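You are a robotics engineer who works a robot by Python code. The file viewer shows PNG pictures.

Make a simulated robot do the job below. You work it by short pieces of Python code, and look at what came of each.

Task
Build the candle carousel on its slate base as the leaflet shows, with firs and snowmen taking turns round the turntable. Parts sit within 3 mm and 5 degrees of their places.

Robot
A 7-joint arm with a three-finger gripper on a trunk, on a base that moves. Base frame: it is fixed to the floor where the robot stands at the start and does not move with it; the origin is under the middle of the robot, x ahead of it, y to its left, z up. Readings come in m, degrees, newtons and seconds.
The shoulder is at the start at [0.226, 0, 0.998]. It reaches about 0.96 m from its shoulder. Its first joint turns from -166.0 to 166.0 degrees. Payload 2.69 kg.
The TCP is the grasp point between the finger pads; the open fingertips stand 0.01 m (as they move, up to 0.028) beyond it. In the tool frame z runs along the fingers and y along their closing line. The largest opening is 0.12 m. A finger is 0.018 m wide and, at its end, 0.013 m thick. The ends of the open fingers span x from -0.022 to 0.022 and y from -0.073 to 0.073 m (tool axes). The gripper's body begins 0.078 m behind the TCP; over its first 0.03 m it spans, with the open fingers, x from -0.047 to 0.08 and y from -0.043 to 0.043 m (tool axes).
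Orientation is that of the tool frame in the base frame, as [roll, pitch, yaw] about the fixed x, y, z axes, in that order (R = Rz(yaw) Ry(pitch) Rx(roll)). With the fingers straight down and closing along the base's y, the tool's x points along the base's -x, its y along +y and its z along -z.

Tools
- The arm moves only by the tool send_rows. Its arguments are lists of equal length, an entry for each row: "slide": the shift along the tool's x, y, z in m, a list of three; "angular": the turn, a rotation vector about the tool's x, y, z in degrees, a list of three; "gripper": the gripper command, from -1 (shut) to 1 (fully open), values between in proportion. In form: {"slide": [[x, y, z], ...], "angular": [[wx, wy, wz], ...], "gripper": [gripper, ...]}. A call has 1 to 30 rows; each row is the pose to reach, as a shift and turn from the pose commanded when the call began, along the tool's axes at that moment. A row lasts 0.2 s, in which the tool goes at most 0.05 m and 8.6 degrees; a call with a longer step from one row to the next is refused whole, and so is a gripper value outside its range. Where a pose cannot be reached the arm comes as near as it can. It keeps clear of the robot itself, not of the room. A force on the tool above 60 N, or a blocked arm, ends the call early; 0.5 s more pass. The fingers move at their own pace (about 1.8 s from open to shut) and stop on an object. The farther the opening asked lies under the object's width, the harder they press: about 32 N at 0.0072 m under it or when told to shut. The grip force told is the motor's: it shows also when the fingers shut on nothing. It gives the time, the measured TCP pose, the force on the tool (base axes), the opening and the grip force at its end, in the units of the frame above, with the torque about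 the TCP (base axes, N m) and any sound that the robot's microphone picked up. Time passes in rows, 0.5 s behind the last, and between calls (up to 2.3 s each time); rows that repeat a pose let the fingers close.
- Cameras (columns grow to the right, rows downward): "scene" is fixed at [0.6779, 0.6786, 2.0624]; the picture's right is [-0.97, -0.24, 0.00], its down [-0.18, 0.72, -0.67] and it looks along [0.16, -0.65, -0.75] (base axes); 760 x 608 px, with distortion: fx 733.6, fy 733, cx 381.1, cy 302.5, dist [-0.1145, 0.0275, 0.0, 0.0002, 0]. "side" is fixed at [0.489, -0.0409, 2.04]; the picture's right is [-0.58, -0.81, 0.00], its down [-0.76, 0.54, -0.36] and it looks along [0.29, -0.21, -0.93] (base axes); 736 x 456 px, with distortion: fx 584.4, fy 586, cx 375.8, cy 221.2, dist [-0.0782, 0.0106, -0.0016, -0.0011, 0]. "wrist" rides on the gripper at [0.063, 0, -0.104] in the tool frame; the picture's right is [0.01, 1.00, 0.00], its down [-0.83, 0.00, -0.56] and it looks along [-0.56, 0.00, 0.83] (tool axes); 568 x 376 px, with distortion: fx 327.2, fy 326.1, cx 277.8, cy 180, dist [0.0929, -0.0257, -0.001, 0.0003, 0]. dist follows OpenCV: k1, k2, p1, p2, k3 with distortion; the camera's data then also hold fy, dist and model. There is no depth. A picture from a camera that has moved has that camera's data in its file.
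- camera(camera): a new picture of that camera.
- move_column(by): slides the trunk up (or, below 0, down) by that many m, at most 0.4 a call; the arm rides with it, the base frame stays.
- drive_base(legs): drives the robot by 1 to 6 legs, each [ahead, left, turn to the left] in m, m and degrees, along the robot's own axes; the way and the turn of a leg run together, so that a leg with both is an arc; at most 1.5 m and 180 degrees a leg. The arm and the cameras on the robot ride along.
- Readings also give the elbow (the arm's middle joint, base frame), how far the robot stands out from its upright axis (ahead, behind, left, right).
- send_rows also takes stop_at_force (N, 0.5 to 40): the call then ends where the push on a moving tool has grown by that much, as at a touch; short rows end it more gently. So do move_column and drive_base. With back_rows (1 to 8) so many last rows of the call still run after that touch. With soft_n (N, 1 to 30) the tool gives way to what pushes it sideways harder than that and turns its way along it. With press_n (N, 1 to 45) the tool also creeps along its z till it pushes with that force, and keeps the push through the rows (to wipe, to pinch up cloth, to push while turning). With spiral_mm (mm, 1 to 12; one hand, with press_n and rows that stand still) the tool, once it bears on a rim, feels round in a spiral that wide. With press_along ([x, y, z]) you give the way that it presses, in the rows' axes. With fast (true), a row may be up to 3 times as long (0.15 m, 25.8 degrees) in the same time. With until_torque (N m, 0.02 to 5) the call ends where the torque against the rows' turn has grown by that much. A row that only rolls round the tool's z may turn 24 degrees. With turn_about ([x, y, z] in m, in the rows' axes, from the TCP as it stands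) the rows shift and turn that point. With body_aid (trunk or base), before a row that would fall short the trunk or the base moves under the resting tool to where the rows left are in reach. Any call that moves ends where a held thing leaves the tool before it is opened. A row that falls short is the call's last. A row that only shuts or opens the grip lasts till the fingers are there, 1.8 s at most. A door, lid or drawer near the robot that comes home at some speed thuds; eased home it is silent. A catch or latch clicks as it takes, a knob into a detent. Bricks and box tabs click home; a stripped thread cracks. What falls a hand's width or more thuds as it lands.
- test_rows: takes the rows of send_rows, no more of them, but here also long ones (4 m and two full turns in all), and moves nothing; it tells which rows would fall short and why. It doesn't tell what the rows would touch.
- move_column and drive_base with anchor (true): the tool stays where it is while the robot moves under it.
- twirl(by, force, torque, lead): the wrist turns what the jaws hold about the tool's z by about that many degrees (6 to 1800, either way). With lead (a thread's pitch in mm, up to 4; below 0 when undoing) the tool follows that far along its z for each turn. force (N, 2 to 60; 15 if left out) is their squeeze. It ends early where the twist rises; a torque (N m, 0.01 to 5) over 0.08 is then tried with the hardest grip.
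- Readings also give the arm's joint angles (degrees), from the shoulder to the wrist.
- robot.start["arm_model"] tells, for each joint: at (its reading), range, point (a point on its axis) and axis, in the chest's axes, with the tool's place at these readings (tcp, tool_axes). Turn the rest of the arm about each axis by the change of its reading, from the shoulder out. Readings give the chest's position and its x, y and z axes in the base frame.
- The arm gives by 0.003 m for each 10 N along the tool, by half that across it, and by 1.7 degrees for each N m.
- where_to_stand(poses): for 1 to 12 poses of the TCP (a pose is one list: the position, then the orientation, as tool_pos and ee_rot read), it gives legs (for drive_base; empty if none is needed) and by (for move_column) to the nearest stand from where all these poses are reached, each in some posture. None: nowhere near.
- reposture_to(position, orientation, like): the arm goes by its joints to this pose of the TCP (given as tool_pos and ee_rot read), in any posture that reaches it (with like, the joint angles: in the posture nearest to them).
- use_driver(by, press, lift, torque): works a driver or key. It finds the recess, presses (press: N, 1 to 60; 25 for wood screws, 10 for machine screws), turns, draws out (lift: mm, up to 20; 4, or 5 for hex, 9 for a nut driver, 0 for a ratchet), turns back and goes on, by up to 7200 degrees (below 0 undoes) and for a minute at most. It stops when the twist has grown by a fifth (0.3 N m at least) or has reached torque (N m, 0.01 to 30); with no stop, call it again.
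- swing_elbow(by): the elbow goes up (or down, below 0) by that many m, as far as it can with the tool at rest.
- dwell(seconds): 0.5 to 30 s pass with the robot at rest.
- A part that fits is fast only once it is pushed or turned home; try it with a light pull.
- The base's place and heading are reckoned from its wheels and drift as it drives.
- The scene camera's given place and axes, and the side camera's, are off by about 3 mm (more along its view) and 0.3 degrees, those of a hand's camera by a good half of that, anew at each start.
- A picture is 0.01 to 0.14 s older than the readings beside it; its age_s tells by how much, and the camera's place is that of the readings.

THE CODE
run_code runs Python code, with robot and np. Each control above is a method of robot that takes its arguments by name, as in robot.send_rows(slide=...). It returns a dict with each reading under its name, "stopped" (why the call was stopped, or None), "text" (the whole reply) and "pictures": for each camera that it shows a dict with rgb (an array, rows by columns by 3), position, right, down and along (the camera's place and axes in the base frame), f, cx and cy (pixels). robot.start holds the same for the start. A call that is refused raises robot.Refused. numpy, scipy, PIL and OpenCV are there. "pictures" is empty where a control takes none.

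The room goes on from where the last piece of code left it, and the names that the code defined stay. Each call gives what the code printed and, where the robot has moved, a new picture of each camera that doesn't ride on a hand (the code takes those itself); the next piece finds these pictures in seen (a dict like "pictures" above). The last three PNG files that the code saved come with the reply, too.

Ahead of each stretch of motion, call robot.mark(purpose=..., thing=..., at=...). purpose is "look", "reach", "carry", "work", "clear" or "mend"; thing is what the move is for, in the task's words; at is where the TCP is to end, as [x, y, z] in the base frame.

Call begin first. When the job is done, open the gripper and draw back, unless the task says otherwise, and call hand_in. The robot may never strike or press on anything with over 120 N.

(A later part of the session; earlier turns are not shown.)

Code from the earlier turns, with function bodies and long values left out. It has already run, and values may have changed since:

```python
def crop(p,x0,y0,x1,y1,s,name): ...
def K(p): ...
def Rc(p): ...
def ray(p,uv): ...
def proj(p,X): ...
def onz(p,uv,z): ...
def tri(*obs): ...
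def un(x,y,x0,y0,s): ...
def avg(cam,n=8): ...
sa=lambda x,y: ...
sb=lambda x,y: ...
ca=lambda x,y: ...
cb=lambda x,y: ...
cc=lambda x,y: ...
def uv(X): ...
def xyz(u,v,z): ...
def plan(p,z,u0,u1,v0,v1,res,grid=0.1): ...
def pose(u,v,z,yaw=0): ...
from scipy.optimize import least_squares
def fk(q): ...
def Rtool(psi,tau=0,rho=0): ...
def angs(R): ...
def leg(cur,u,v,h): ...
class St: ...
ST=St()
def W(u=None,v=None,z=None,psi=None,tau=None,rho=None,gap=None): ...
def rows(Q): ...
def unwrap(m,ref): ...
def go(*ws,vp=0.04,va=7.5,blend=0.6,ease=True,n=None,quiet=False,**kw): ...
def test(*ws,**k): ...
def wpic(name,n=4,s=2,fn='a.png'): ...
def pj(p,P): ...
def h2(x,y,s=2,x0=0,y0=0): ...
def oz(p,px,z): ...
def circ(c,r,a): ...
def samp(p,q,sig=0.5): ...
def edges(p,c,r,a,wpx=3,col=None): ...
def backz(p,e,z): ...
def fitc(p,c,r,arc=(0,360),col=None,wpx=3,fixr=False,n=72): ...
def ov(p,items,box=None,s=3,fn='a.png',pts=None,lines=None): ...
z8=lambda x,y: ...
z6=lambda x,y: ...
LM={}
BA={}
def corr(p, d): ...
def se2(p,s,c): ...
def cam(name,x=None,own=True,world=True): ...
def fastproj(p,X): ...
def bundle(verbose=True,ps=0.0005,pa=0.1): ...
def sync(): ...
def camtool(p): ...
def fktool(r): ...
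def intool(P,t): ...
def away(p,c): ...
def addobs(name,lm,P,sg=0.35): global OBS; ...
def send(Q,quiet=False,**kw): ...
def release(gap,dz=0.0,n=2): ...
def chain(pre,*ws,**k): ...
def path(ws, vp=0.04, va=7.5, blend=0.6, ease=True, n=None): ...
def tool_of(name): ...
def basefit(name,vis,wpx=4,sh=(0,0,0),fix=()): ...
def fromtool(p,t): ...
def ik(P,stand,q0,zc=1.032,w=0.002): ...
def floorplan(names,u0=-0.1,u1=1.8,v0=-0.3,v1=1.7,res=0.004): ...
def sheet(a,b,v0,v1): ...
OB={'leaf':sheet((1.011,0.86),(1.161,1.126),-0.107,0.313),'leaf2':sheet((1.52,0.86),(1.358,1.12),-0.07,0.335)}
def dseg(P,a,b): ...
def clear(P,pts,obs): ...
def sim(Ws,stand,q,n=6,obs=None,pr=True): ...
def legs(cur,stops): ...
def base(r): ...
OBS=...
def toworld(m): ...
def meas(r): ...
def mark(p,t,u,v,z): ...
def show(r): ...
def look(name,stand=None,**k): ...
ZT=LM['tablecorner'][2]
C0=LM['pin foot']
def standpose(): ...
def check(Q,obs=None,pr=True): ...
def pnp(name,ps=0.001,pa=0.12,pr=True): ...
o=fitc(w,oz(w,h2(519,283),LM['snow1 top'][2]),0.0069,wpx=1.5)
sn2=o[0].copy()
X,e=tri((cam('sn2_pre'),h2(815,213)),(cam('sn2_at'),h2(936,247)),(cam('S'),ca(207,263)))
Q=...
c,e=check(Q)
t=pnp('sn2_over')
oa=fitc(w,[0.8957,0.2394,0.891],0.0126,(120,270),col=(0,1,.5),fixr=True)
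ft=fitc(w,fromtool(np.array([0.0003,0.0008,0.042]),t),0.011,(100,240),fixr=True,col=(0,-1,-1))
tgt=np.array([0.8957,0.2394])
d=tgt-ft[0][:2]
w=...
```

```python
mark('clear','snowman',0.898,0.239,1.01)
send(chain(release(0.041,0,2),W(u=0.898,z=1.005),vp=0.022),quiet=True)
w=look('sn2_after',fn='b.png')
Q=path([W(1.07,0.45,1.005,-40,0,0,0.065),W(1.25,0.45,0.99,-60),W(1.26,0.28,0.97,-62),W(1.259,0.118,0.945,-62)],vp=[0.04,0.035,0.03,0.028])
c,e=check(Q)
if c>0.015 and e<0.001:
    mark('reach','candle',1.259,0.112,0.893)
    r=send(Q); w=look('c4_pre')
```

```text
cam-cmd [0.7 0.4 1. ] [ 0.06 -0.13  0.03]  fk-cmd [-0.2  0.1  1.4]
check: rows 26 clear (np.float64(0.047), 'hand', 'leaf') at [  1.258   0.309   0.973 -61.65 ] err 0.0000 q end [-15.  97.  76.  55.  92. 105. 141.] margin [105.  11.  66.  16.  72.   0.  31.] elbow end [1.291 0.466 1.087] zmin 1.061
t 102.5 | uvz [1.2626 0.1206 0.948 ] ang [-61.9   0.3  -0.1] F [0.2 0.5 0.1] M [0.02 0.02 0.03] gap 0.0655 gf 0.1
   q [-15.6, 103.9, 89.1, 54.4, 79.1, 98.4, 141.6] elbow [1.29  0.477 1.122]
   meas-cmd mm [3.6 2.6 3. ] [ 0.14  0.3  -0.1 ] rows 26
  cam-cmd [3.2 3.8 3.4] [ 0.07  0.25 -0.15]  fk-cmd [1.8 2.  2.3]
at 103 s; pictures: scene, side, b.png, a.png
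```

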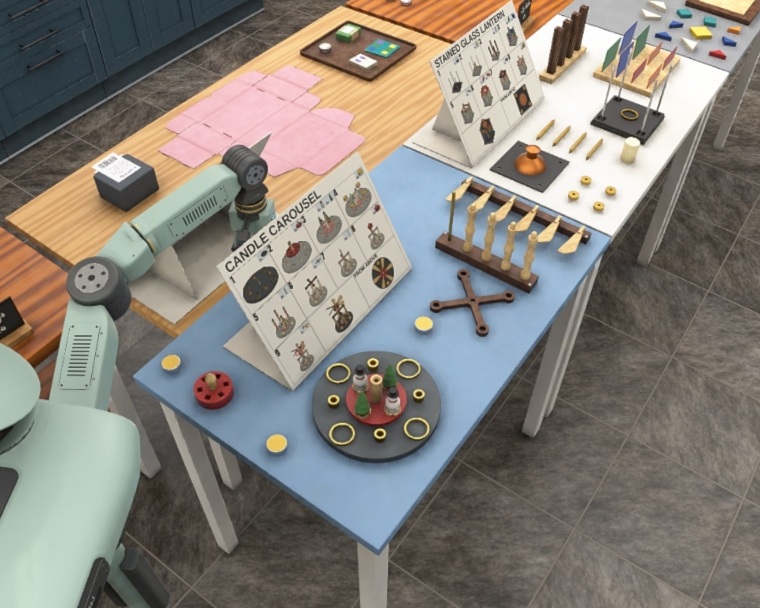

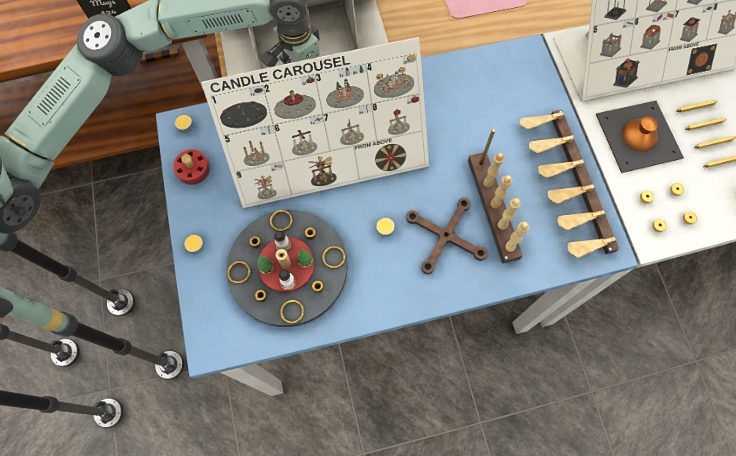

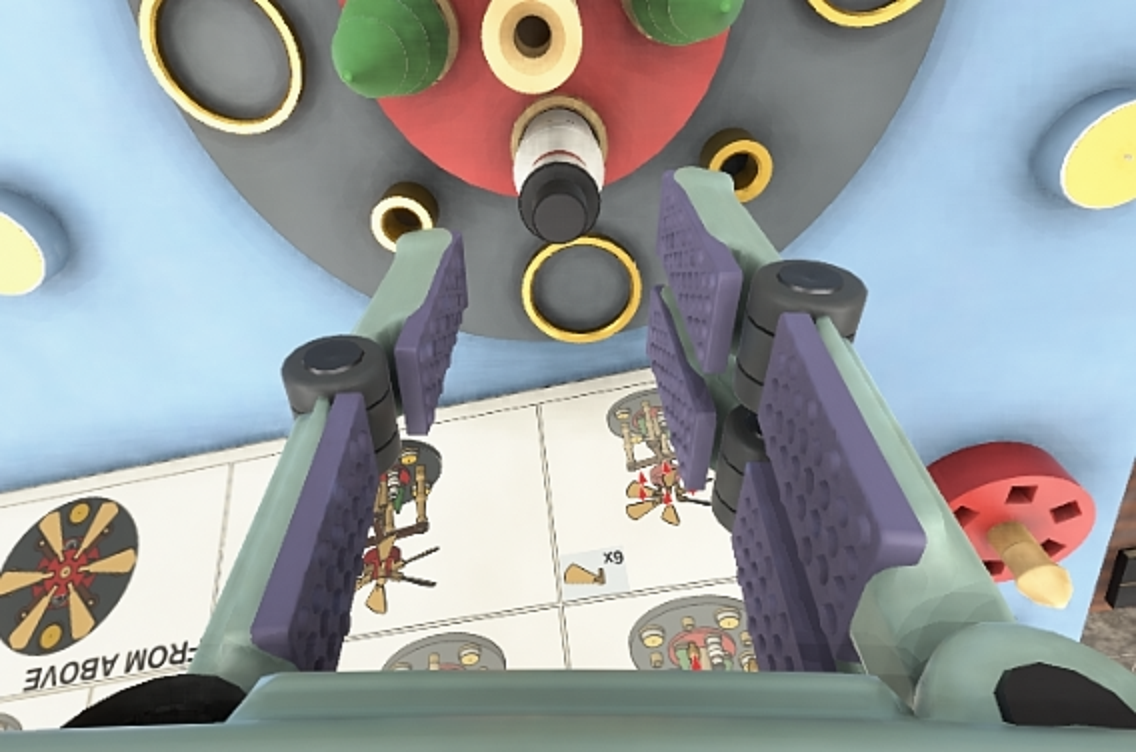

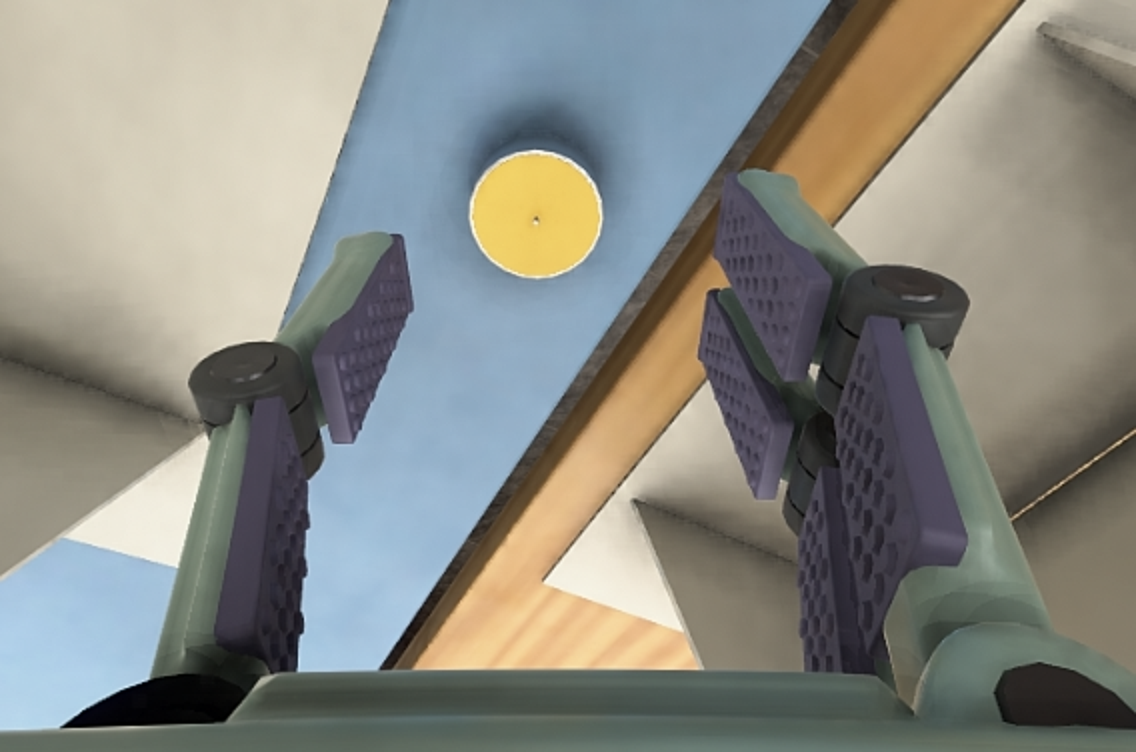

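```python
def candfit(name,c,pr=True):
    w=cam(name); o=fitc(w,c,0.0178,col=(-0.3,-0.3,1),wpx=5); o2=fitc(w,o[0],0.0192,col=(-1,-1,-.3),wpx=1.5)
    if pr: print('  candle wax',o[0],round(o[1]*1000,2),round(o[2],2),'rim',o2[0],round(o2[1]*1000,2),round(o2[2],2))
    return o2[0],o2[1]
ZC=LM['cand2'][2]; print(ZC,ZT)
w=cam('c4_pre'); t=tool_of('c4_pre'); c,rr=candfit('c4_pre',oz(w,h2(536,213),ZC))
candfit('f1_at',LM['cand2']); candfit('sn1_at',LM['cand3'])
ST.cmd=t.copy()
Q=path([W(c[0],c[1],0.92,-62,0,0,0.06),W(z=0.8935)],vp=0.012); cl,e=check(Q)
if cl>0.015:
    r=send(Q); w=look('c4_at'); t=tool_of('c4_at'); c2,rr=candfit('c4_at',c); print(intool(c2,t),t)
```

```text
0.8742170824451981 0.8580461366230467
  candle wax [1.2598 0.1131 0.8742] 18.0 0.07 rim [1.2598 0.1131 0.8742] 18.99 0.07
  candle wax [0.9502 0.426  0.8742] 18.17 0.05 rim [0.9504 0.4259 0.8742] 18.94 0.04
  candle wax [0.8933 0.0225 0.8742] 18.22 0.16 rim [0.8926 0.0224 0.8742] 18.88 0.08
check: rows 7 clear (np.float64(0.035), 'wr', 'leaf') at [  1.26    0.113   0.898 -62.   ] err 0.0000 q end [-16. 100.  91.  57.  81.  94. 141.] margin [148.  20.  56.  53.  83.  17.  31.] elbow end [1.296 0.471 1.096] zmin 1.096
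t 104.3 | uvz [1.2593 0.1108 0.8917] ang [-61.9  -0.3  -0.2] F [0.4 0.5 0.8] M [0.03 0.02 0.  ] gap 0.0596 gf 0.0
   q [-14.8, 99.6, 91.3, 54.6, 81.1, 94.6, 141.3] elbow [1.288 0.467 1.091]
   meas-cmd mm [-0.5 -2.3 -1.8] [ 0.14 -0.3  -0.2 ] rows 7
  cam-cmd [-1.6 -0.6 -2.1] [ 0.01 -0.31 -0.2 ]  fk-cmd [-1.7 -1.8 -2. ]
  candle wax [1.2587 0.113  0.8742] 17.97 0.05 rim [1.2586 0.1131 0.8742] 18.86 0.07
[0.0003 0.0007 0.0172] [  1.2582   0.1125   0.8914 -61.9888  -0.3055  -0.1959]
at 104 s; pictures: scene, side, a.png
```

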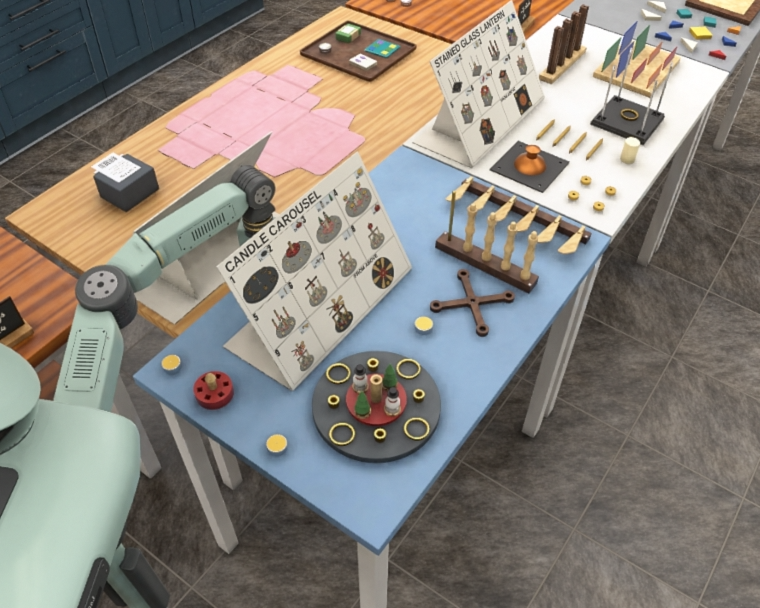

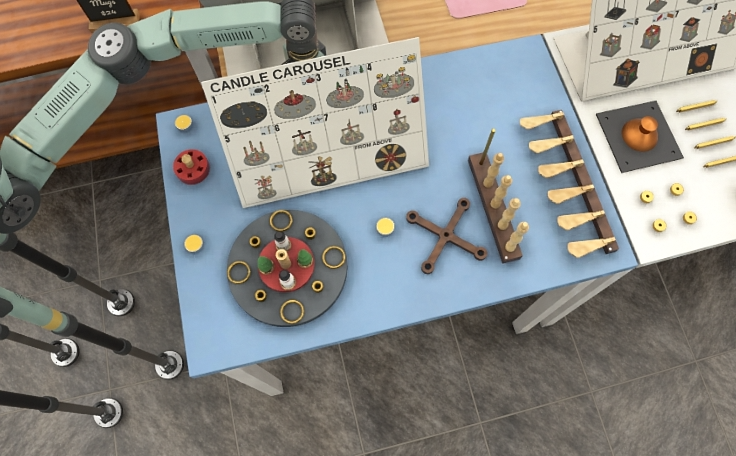

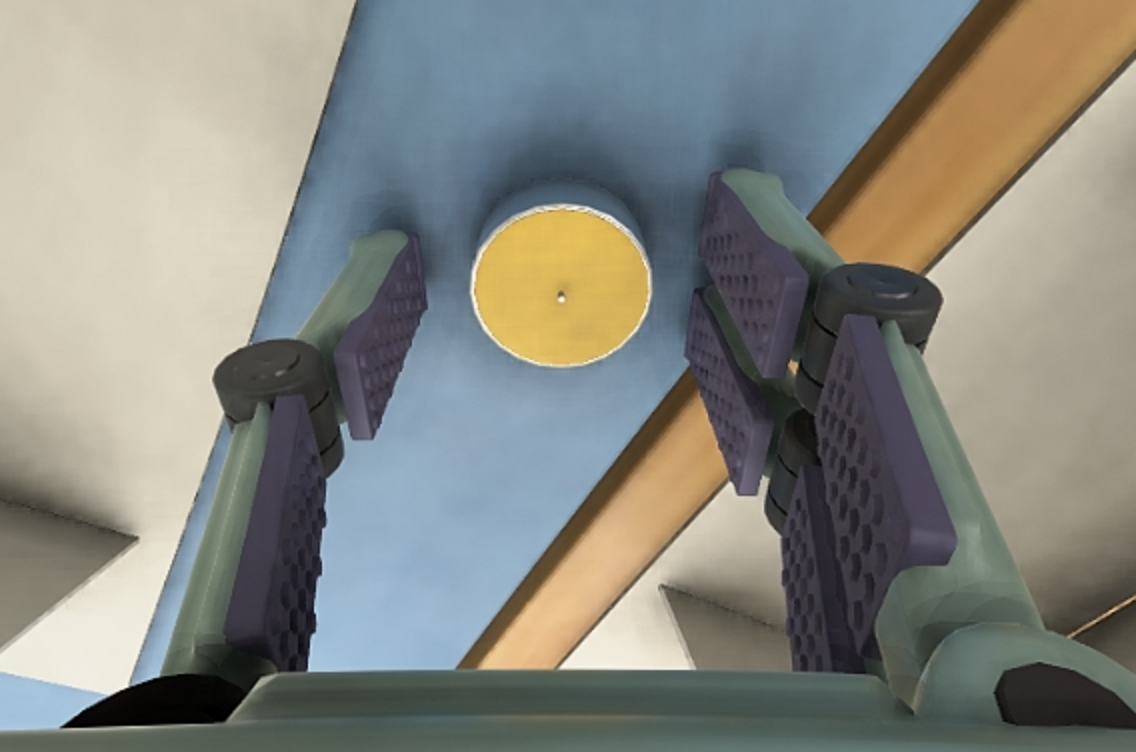

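```python
r=go(W(z=ST.cmd[2]+0.001,gap=0.0315),n=1); r=go(W(),n=1) if ST.r['grip_force']<8 else r
w=look('c4_grip',fn='b.png'); t=tool_of('c4_grip'); c2,rr=candfit('c4_grip',c2); CAND=intool(c2,t); print(CAND,t)
ST.cmd=t.copy()
Q=path([W(v=0.118,z=0.935,tau=0,rho=0),W(1.258,0.28,0.965,-60),W(1.248,0.45,0.985,-55),W(1.07,0.44,0.985,-30),W(0.965,0.27,0.965,-8),W(0.9555,0.2355,0.945,-6),W(z=0.923)],vp=[0.02,0.035,0.035,0.04,0.035,0.022,0.012])
cl,e=check(Q)
if cl>0.015 and e<0.001 and ST.r['finger_gap']>0.035:
    mark('carry','candle',0.9546,0.2355,0.911)
    r=send(Q); w=look('c4_over')
```

```text
t 106.4 | uvz [1.2583 0.1113 0.891 ] ang [-61.9  -0.2  -0.2] F [ 0.7 -0.9  1.2] M [-0.04  0.02 -0.01] gap 0.0368 gf 18.4
   q [-14.9, 99.6, 91.3, 54.9, 81.1, 94.6, 141.1] elbow [1.288 0.467 1.091]
   meas-cmd mm [-1.4 -1.8 -3.5] [ 0.14 -0.2  -0.2 ] rows 1
  cam-cmd [-2.7 -0.8 -2.9] [ 0.17 -0.23 -0.21]  fk-cmd [-2.4 -1.1 -3. ]
  candle wax [1.2569 0.1132 0.8742] 17.86 0.05 rim [1.2568 0.1133 0.8742] 18.75 0.08
[0.0009 0.0003 0.0175] [  1.2571   0.1124   0.8917 -61.8287  -0.2299  -0.2067]
check: rows 28 clear (np.float64(0.034), 'wr', 'leaf') at [  1.257   0.114   0.902 -61.828] err 0.0000 q end [ -7. 119.  98.  96.  62.  80.  41.] margin [97.  0. 49. 15. 83. 17. 32.] elbow end [1.229 0.468 1.202] zmin 1.099
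t 112.4 | uvz [0.9557 0.2357 0.9206] ang [-6.2  0.4 -0. ] F [-0.3 -0.1  1.2] M [-0.05  0.01  0.01] gap 0.0368 gf 18.9
   q [-7.0, 108.4, 89.1, 94.8, 71.8, 89.7, 37.8] elbow [1.241 0.453 1.15 ]
   meas-cmd mm [ 0.2  0.2 -2.4] [-0.16  0.4  -0.  ] rows 28
  cam-cmd [ 0.6  1.  -1.9] [-0.18  0.49  0.18]  fk-cmd [ 0.8  0.9 -2.4]
at 112 s; pictures: scene, side, b.png, a.png
```

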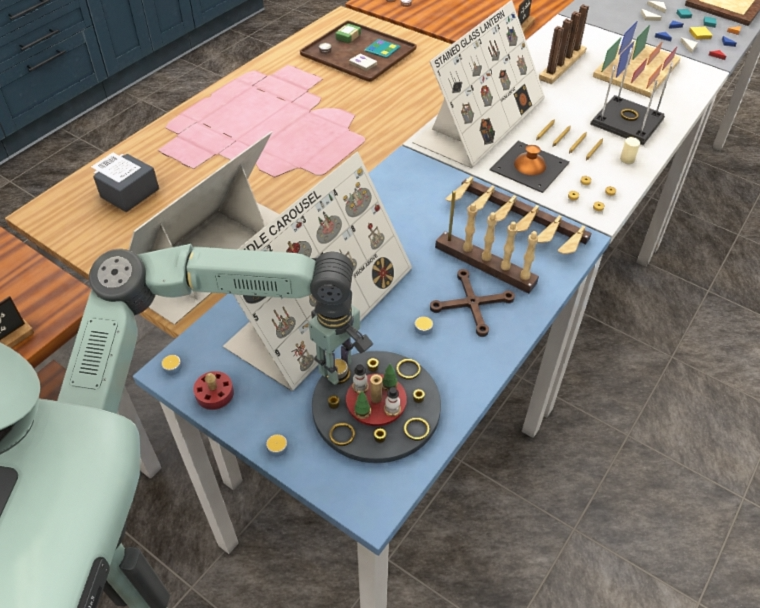

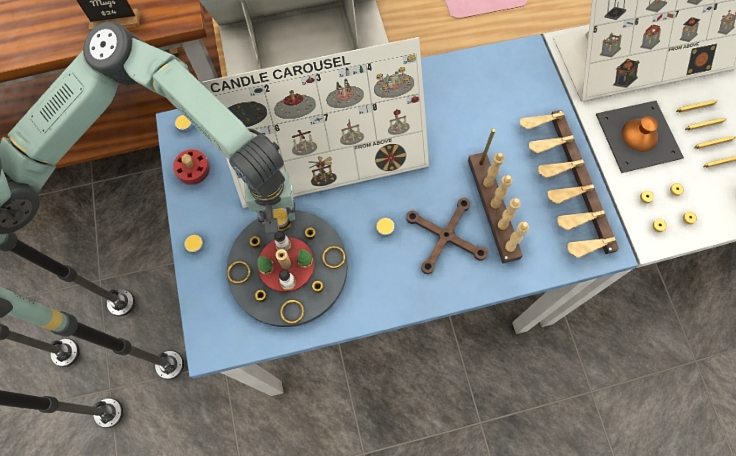

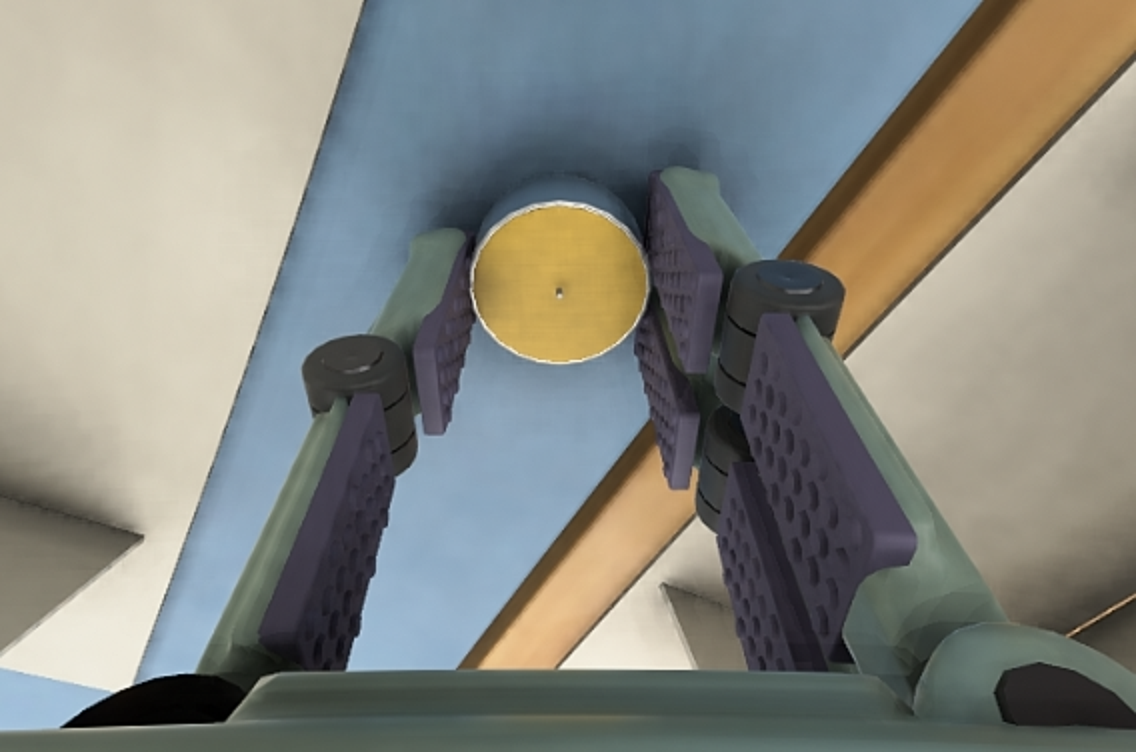

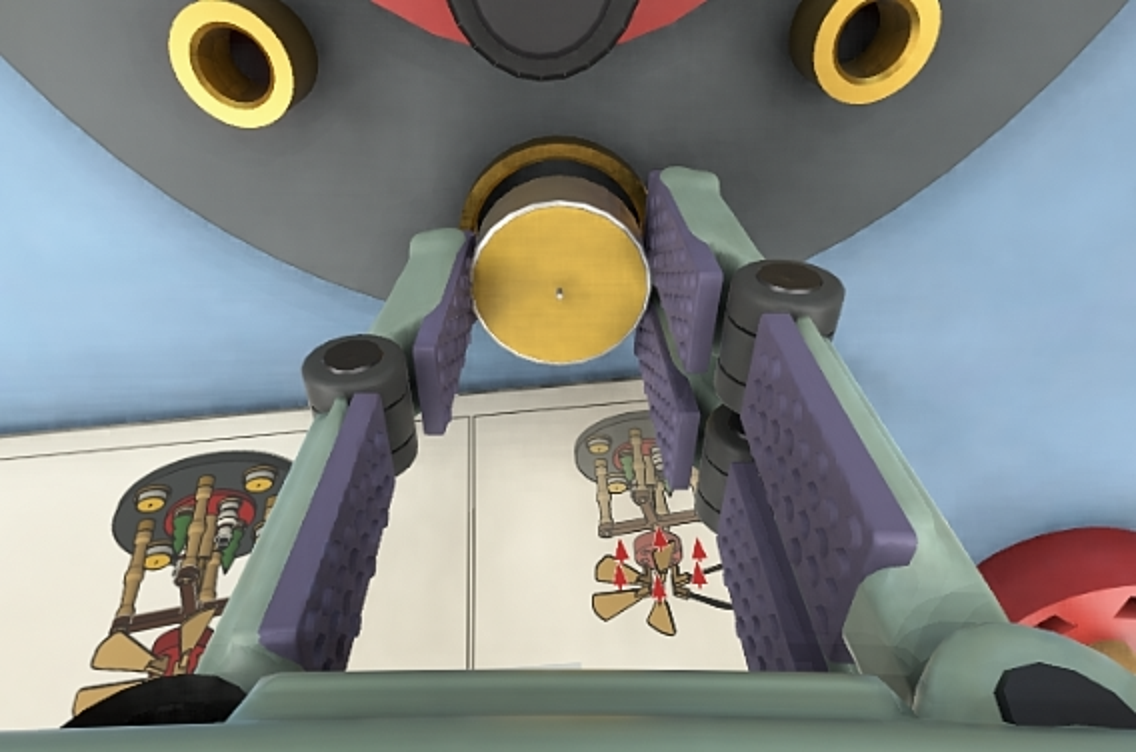

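```python
def candheld(name,t):
    c=fromtool(np.array([0,0.0003,0.019]),t); w=cam(name)
    for i in range(2):
        c,rr=candfit(name,c,pr=False); o=uv(w['position']); c=o+(c-o)*0.01895/rr
    print('  held candle',c,intool(c,t)); return c
def placecandle(name,ring,vis,nxt):
    basefit(name,vis); t=pnp(name); c=candheld(name,t); d=(LM[ring]-c)[:2]; print('d',d)
    if np.linalg.norm(d)>0.005: return
    ST.cmd=t.copy(); zend=t[2]-(c[2]-0.0162-0.876); print('expected z',zend)
    r=go(W(t[0]+d[0],t[1]+d[1],t[2]-0.004,None,0,0),W(z=zend-0.005),vp=0.0025,blend=0,ease=False,stop_at_force=4)
    w=look(nxt,fn=None); crop(w,100,0,468,280,3,'a.png'); basefit(nxt,vis); t=pnp(nxt); c=candheld(nxt,t); print('off ring mm',((c-LM[ring])*1000).round(1))
placecandle('c4_over','ringA',['sockAB','sockDA'],'c4_down')
```

```text
sockAB [0.7 1.6] 10.5 0.04 63;  sockDA [0.6 1.4] 10.52 0.02 48;
  pnp [-1.4 -0.2 -0.5] [-0.01  0.05  0.01] rms 0.02 tool [ 0.9554  0.235   0.9215 -6.2007  0.4809  0.1316]
  held candle [0.955  0.2354 0.9036] [0.0006 0.0003 0.0178]
d [-0.0003 -0.0001]
expected z 0.9100380754489878
t 114.1 | uvz [0.9557 0.2356 0.9132] ang [-6.2 -0.3 -0. ] F [ 0.2 -0.2  1.1] M [-0.01 -0.03 -0.01] gap 0.0368 gf 18.3
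   q [-7.3, 107.5, 89.4, 95.1, 72.3, 88.7, 37.9] elbow [1.247 0.456 1.143]
   >> stopped in row 6: the force on the tool changed by as much a
   meas-cmd mm [ 0.5  0.7 -0. ] [ 0.04 -0.3  -0.  ] rows 7
  cam-cmd [ 1.9  0.4 -0.7] [ 0.01 -0.25  0.08]  fk-cmd [ 1.   0.4 -0.6]
  sockAB [1.9 1. ] 10.54 0.04 72;  sockDA [1.9 0.9] 10.54 0.04 52;
  pnp [-1.  -1.3 -1.1] [-0.05  0.04 -0.01] rms 0.02 tool [ 0.9551  0.2344  0.9127 -6.2242 -0.2983  0.0519]
  held candle [0.9546 0.2348 0.8946] [0.0005 0.0003 0.0181]
off ring mm [-0.2 -0.6 12.5]
at 114 s; pictures: scene, side, a.png
```

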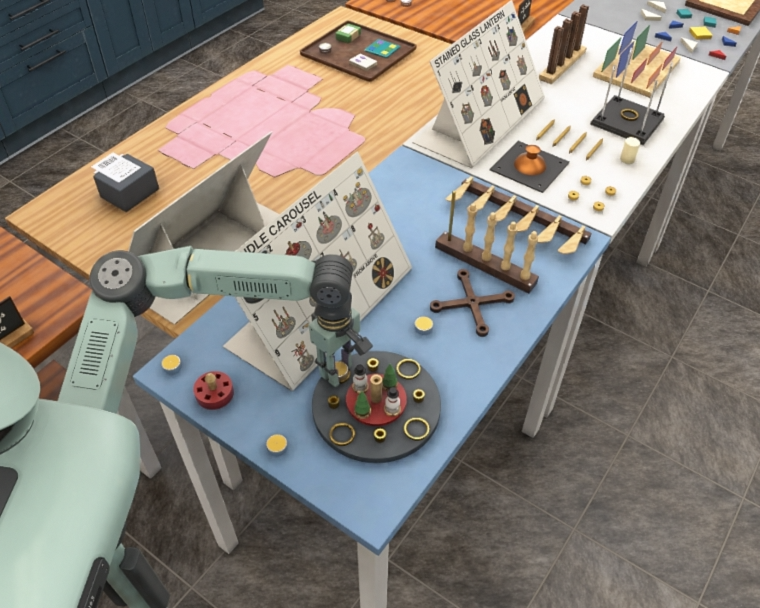

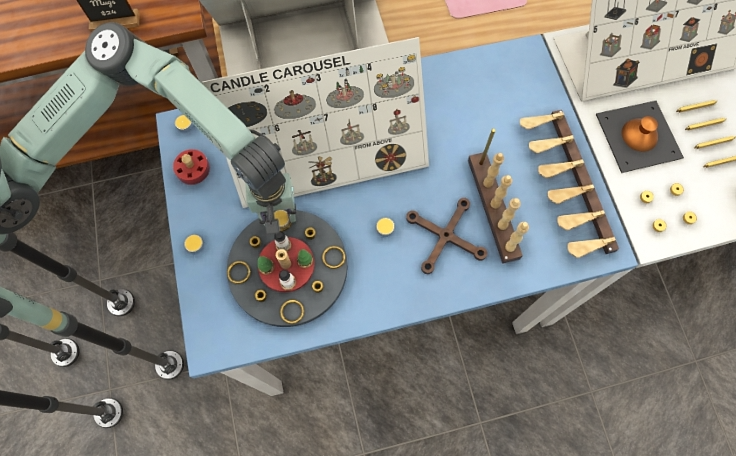

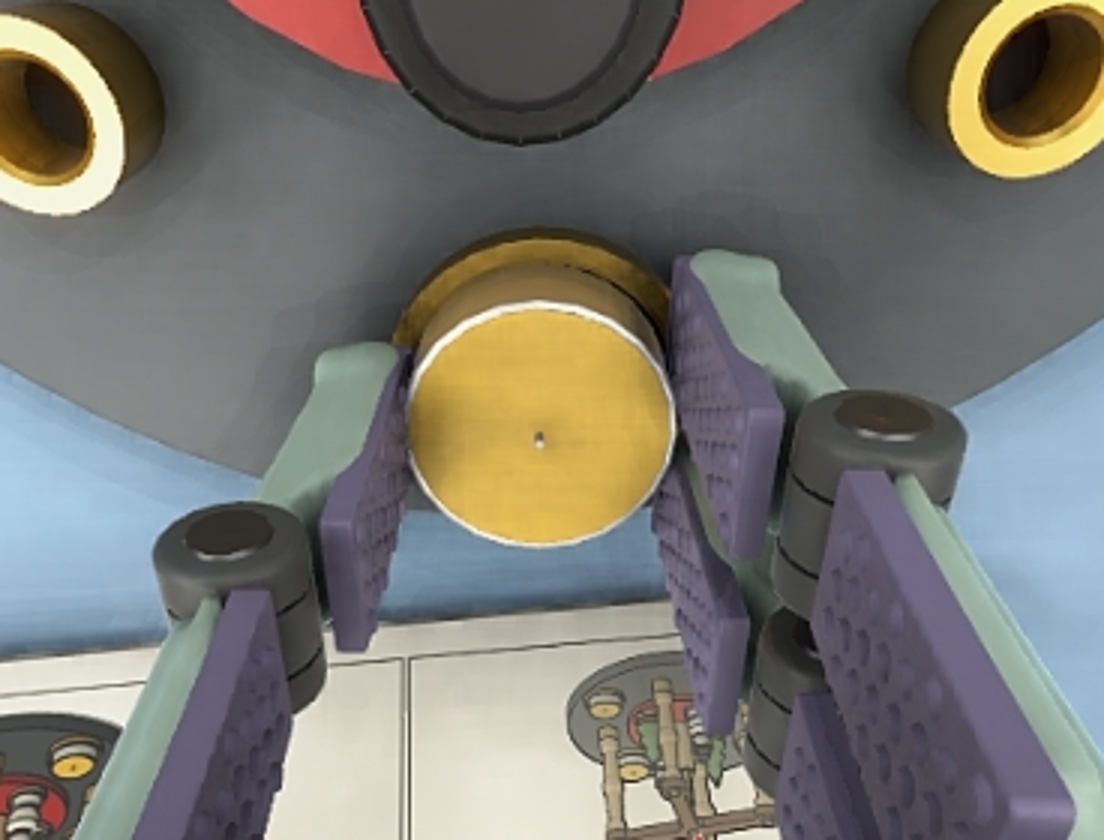

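```python
mark('clear','candle',0.957,0.24,0.975)
send(chain(release(0.056,0,2),W(u=0.957,v=0.238,z=0.965),vp=0.022),quiet=True)
w=look('c4_after',fn='b.png')
Q=path([W(0.99,0.34,0.99,-20,0,0,0.065),W(1.09,0.45,0.99,-45),W(1.24,0.42,0.975,-70),W(1.2494,0.415,0.945)],vp=[0.035,0.04,0.04,0.02])
c,e=check(Q)
if c>0.015 and e<0.001:
    mark('reach','candle',1.2494,0.4136,0.893)
    r=send(Q); w=look('c1_pre'); t=tool_of('c1_pre'); c1,rr=candfit('c1_pre',LM['cand1'])
```

```text
cam-cmd [ 0.4 -0.2 -1.9] [-0.   -0.36  0.06]  fk-cmd [ 0.4  1.1 -1.8]
check: rows 14 clear (np.float64(0.044), 'fore', 'leaf') at [ 0.963  0.255  0.969 -8.556] err 0.0000 q end [-57.  86.  64. 123.  78. 114. 122.] margin [107.  12.  63.  15.  86.   0.  50.] elbow end [1.425 0.691 1.027] zmin 1.027
t 119.6 | uvz [1.2495 0.4167 0.941 ] ang [-69.8   0.1  -0.3] F [-0.6  0.2  0.7] M [-0.03  0.02  0.  ] gap 0.065 gf 0.1
   q [-63.5, 103.4, 73.6, 123.2, 69.6, 95.7, 126.6] elbow [1.418 0.733 1.128]
   meas-cmd mm [ 0.1  1.7 -4. ] [ 0.24  0.1  -0.3 ] rows 14
  cam-cmd [ 0.4  1.3 -2.8] [ 0.22  0.03 -0.3 ]  fk-cmd [ 0.1  1.7 -3.8]
  candle wax [1.2502 0.413  0.8742] 17.95 0.07 rim [1.2502 0.4131 0.8742] 18.96 0.07
at 120 s; pictures: scene, side, b.png, a.png
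```

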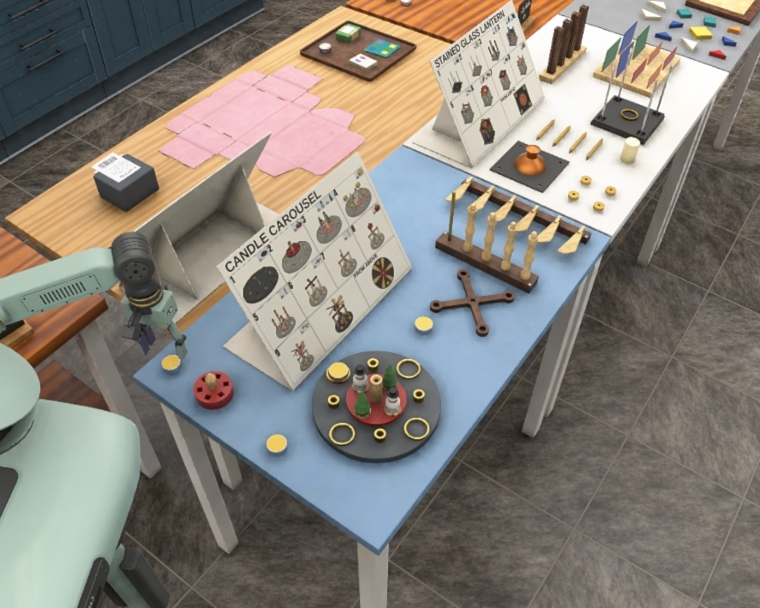

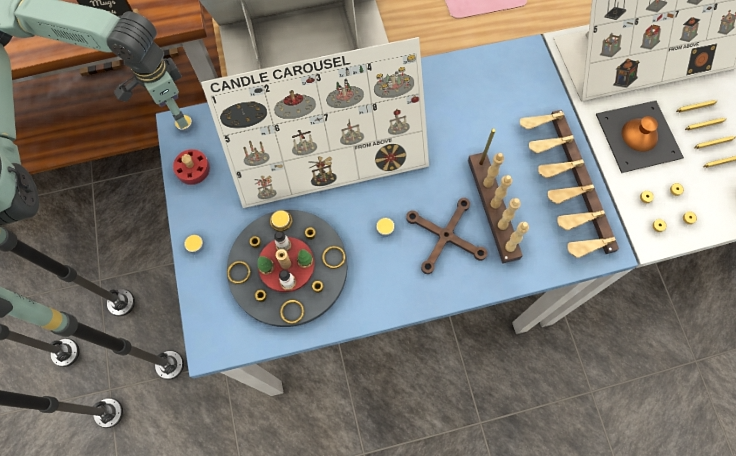

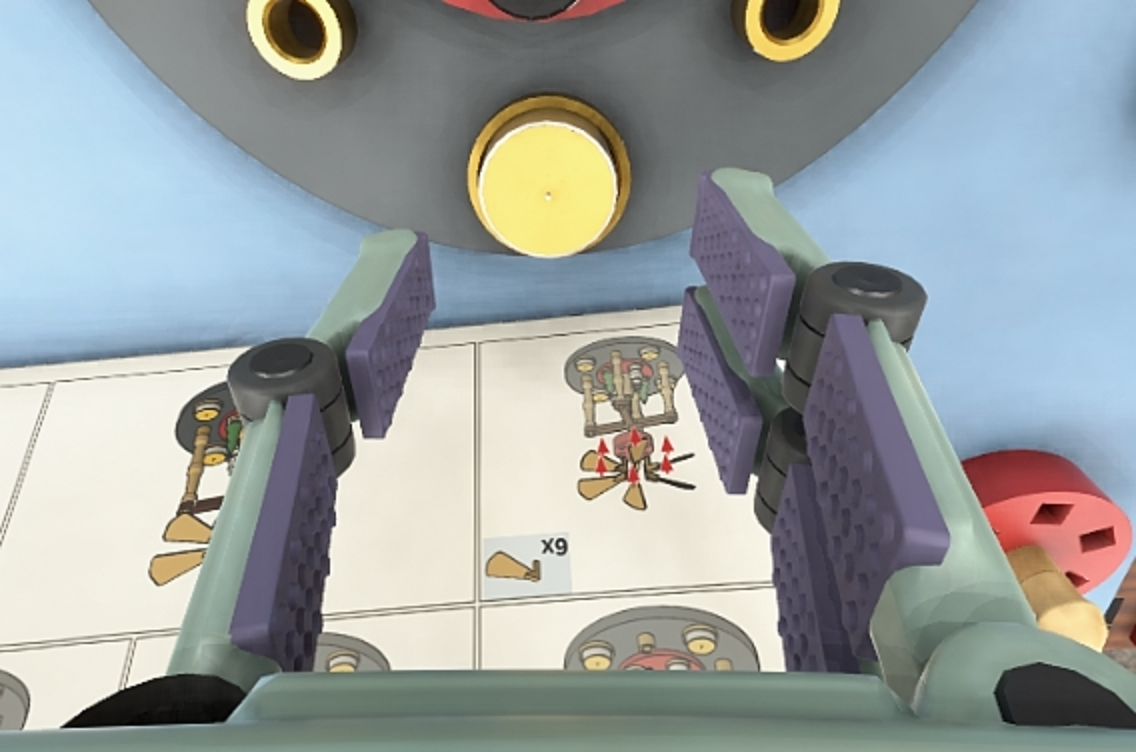

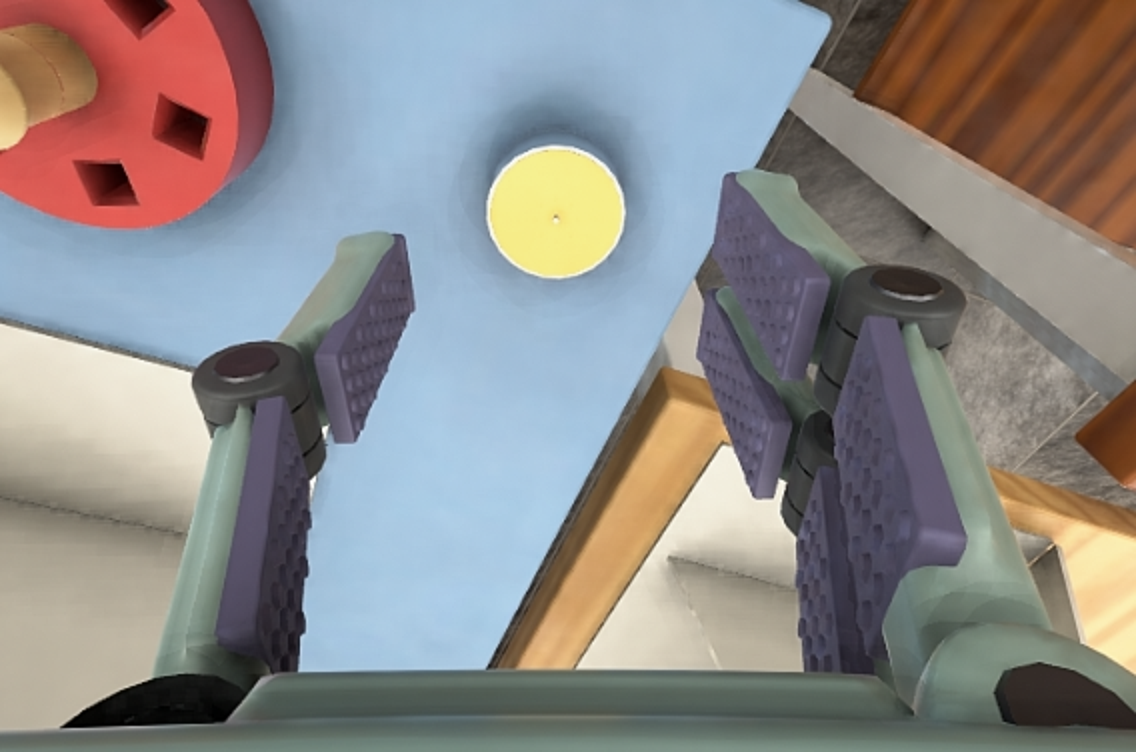

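```python
def pickcandle(name,c,psi):
    t=tool_of(name+'_pre'); ST.cmd=t.copy()
    r=go(W(c[0],c[1],0.92,psi,0,0,0.058),W(z=0.8925),vp=0.012,quiet=True)
    w=look(name+'_at',fn=None); t=tool_of(name+'_at'); c2=candheld(name+'_at',t); o=intool(c2,t)
    if abs(o[0])>0.004 or o[2]>0.0215 or o[2]<0.014: print('not closing'); return False
    r=go(W(gap=0.0315),n=1); w=look(name+'_grip',fn='b.png'); t=tool_of(name+'_grip'); candheld(name+'_grip',t)
    return r['finger_gap']>0.035 and r['grip_force']>10
if pickcandle('c1',c1,-70):
    Q=path([W(z=0.95),W(1.2,0.44,0.985,-75),W(1.05,0.43,0.985,-85),W(0.89,0.355,0.965,-94),W(0.863,0.3412,0.945),W(z=0.922)],vp=[0.022,0.035,0.04,0.04,0.022,0.012])
    cl,e=check(Q)
    if cl>0.015 and e<0.001:
        mark('carry','candle',0.863,0.3407,0.912); r=send(Q); w=look('c1_over')
```

```text
cam-cmd [ 1.  -1.   0.4] [ 0.15 -0.02 -0.29]  fk-cmd [ 0.6 -0.2  0.4]
  held candle [1.2507 0.4127 0.8729] [ 0.0008 -0.0002  0.02  ]
t 122.4 | uvz [1.2508 0.412  0.8919] ang [-70.   -0.1   0.2] F [-0.3 -0.4 -0.2] M [-0.04 -0.01  0.  ] gap 0.0367 gf 18.2
   q [-62.8, 100.4, 79.8, 125.2, 75.6, 92.5, 125.8] elbow [1.423 0.725 1.106]
   >> mean force: [0.26, -0.01, 0.21]
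   meas-cmd mm [ 0.6 -1.  -0.6] [ 0.04 -0.1   0.2 ] rows 1
  cam-cmd [0.1 0.6 0.7] [ 0.12 -0.1   0.29]  fk-cmd [0.2 0.3 0.1]
  held candle [1.2506 0.4146 0.8735] [0.0007 0.0006 0.0198]
check: rows 18 clear (np.float64(0.071), 'wr', 'leaf') at [  1.25    0.413   0.904 -70.   ] err 0.0000 q end [ -2. 115.  89. 110.  66.  83. 106.] margin [100.   6.  58.  16.  90.  17.  45.] elbow end [1.207 0.449 1.188] zmin 1.110
t 126.4 | uvz [0.8624 0.3417 0.9237] ang [-93.9  -0.3  -0.1] F [ 0.  -0.6  0.1] M [-0.02  0.01 -0.03] gap 0.0367 gf 17.8
   q [-0.7, 106.1, 82.5, 109.4, 72.2, 91.4, 103.2] elbow [1.211 0.433 1.137]
   meas-cmd mm [-0.6  0.5  1.7] [ 0.14 -0.3  -0.1 ] rows 18
  cam-cmd [-1.1  0.5 -0.8] [ 0.23 -0.24 -0.13]  fk-cmd [-0.9  0.   0.7]
at 126 s; pictures: scene, side, b.png, a.png
```

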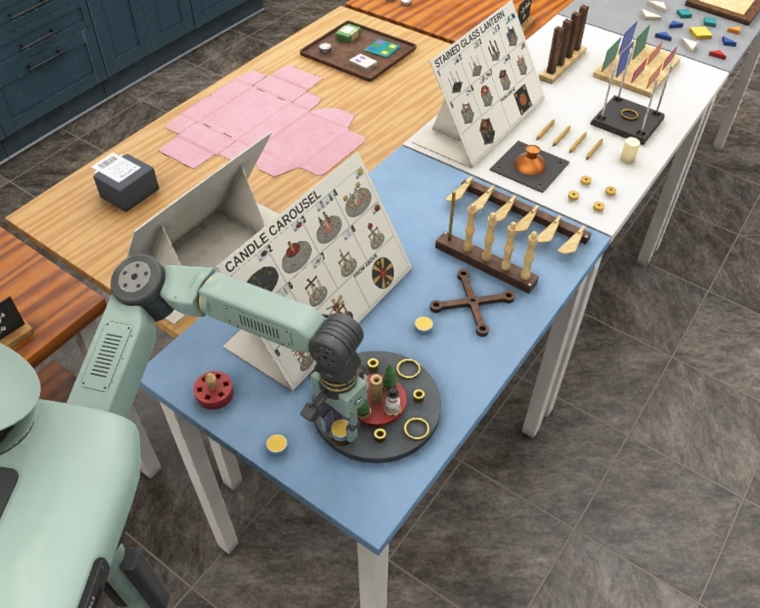

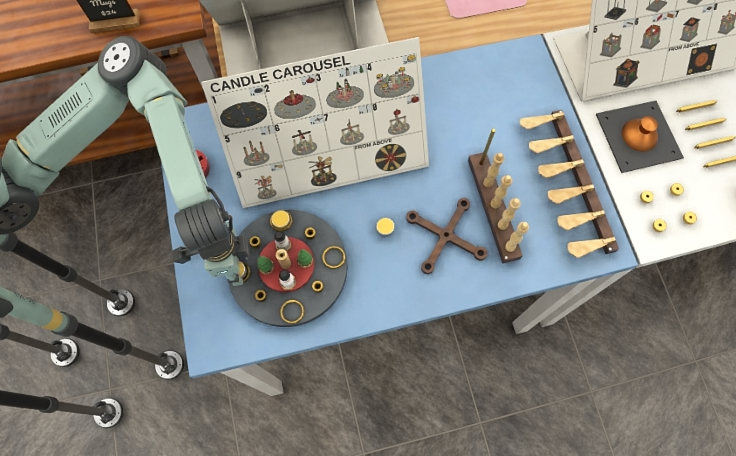

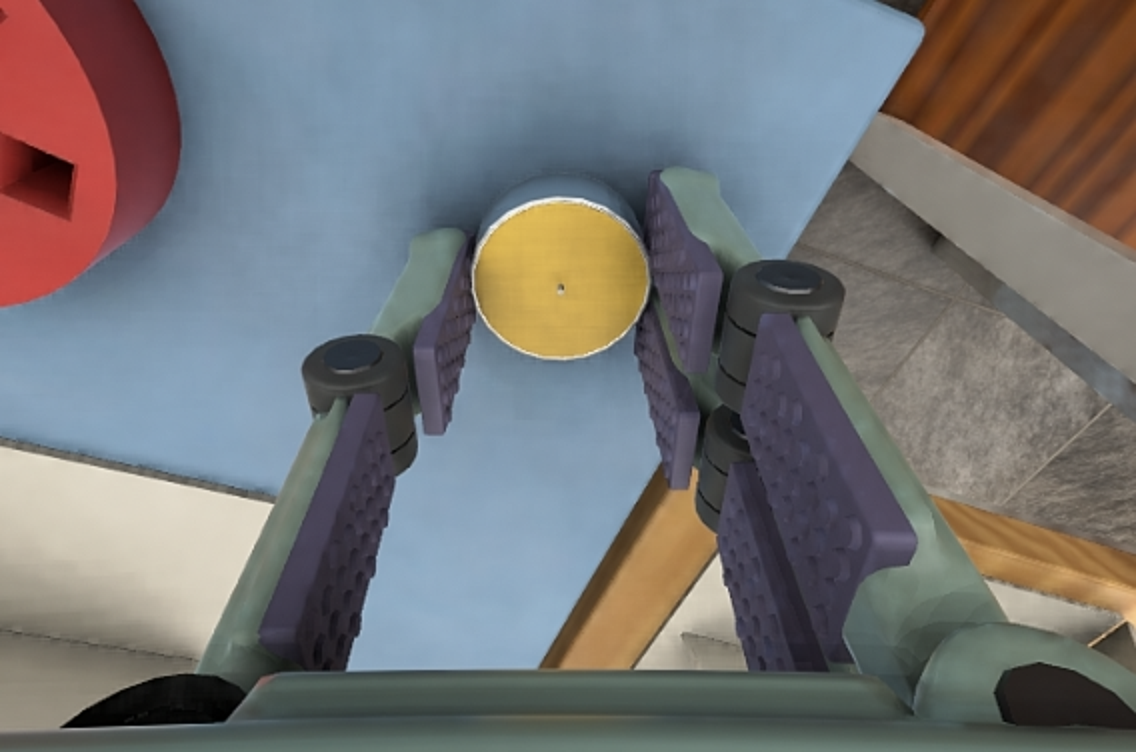

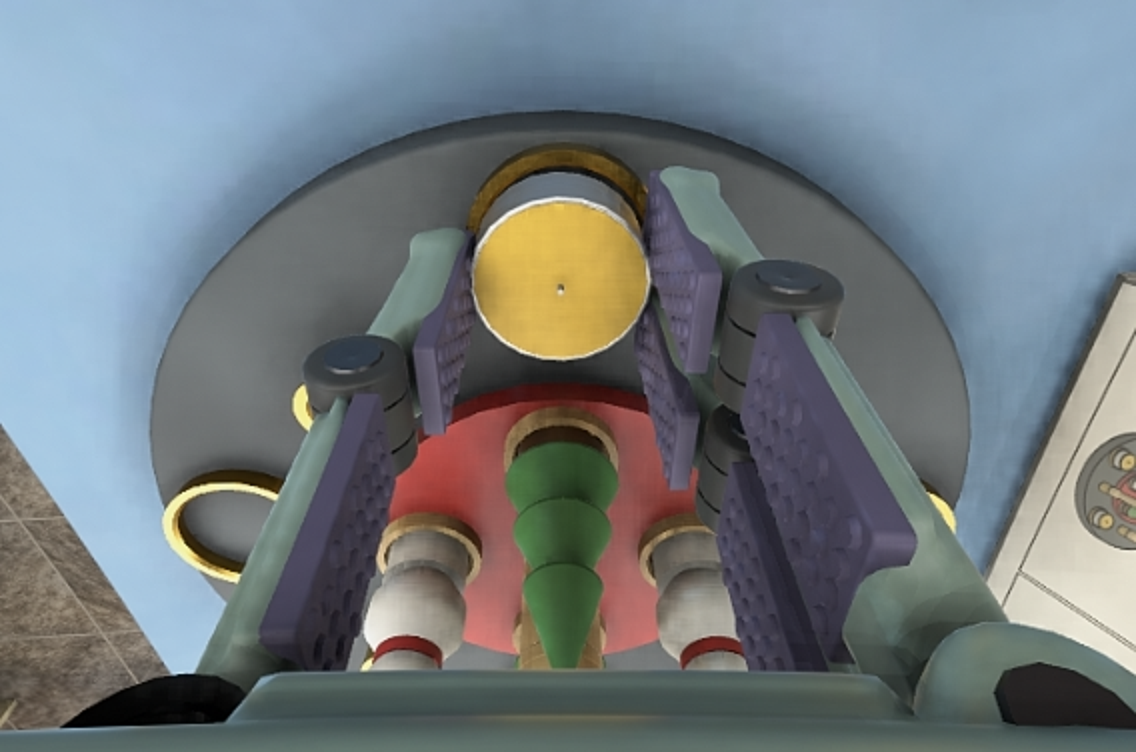

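```python
ZB=0.878
LM['basec']=np.r_[LM['pin foot'][:2],ZB]
def fitarcs(p,c,r,arcs,col=None,wpx=4):
    c=np.array(c,float); a=np.radians(np.concatenate([np.linspace(a0,a1,40) for a0,a1 in arcs]))
    for w_ in (wpx,2,1.5):
        e=edges(p,c,r,a,w_,col); X=backz(p,e,c[2])
        s=least_squares(lambda x:(np.hypot(X[:,0]-x[0],X[:,1]-x[1])-r)*1000,c[:2],loss='cauchy',f_scale=0.25); c[:2]=s.x
    return c,r,float(np.median(np.abs(s.fun))),e
def rimfit(name,arcs,sg=0.5):
    o=fitarcs(cam(name),LM['basec'],0.125,arcs,col=(0.3,0.5,1)); print('  rim',((o[0]-LM['basec'])*1000).round(1),round(o[2],2),len(o[3])); addobs(name,'basec',o[0],sg)
def placecandle(name,ring,vis,nxt,rim=None):
    basefit(name,vis)
    if rim: rimfit(name,rim)
    t=pnp(name); c=candheld(name,t); d=(LM[ring]-c)[:2]
    a=away(cam(name),LM[ring])+180; oi=fitc(cam(name),LM[ring],0.0203,(a-55,a+55),col=(1,0.7,-0.5),fixr=True,wpx=2); print('d',d,'ring inner seen off',((oi[0]-LM[ring])*1000).round(1),round(oi[2],2))
    if np.linalg.norm(d)>0.005: return
    ST.cmd=t.copy(); zend=t[2]-(c[2]-0.0162-ZB); print('expected z',zend)
    r=go(W(t[0]+d[0],t[1]+d[1],t[2]-0.004,None,0,0),W(z=zend-0.005),vp=0.0025,blend=0,ease=False,stop_at_force=4)
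    w=look(nxt,fn=None); crop(w,100,0,468,280,3,'a.png'); basefit(nxt,vis)
    if rim: rimfit(nxt,rim)
    t=pnp(nxt); c=candheld(nxt,t); print('off ring mm',((c-LM[ring])*1000).round(1))
placecandle('c1_over','ringD',[('ringC',(130,260))],'c1_down',rim=[(128,172),(0,44)])
```

```text
ringC [1.9 1.7] 23.3 0.1 66;
  rim [ 0.1 -0.8  0. ] 0.29 23
  pnp [-0.2 -0.2 -1.2] [0.   0.07 0.11] rms 0.96 tool [  0.8615   0.3425   0.9221 -93.7111  -0.2428  -0.2464]
  held candle [0.8619 0.3432 0.9024] [0.0006 0.0004 0.0198]
d [ 0.0007 -0.002 ] ring inner seen off [-0.2  0.5  0. ] 0.06
expected z 0.9139604757115596
t 128.1 | uvz [0.8628 0.3388 0.9147] ang [-94.3   0.2   0.2] F [ 1.  -0.   0.1] M [ 0.02 -0.    0.01] gap 0.0367 gf 18.1
   q [-0.7, 105.7, 83.3, 109.7, 73.2, 91.0, 103.7] elbow [1.214 0.43  1.138]
   >> stopped in row 6: the force on the tool changed by as much a
   meas-cmd mm [ 0.6 -1.7 -0. ] [-0.55  0.2   0.2 ] rows 6
  cam-cmd [ 2.1 -0.6  0.3] [-0.5   0.14  0.15]  fk-cmd [ 1.3 -1.1  0.5]
  ringC [2.  0.9] 23.3 0.08 68;
  rim [ 0.8 -0.6  0. ] 0.26 27
  pnp [-0.7 -0.2 -0.9] [-0.    0.08  0.07] rms 0.55 tool [  0.8634   0.3407   0.9158 -94.1953   0.1365   0.0402]
  held candle [0.8639 0.3416 0.8968] [0.001  0.0004 0.019 ]
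off ring mm [ 1.4  0.4 14.7]
at 128 s; pictures: scene, side, a.png
```

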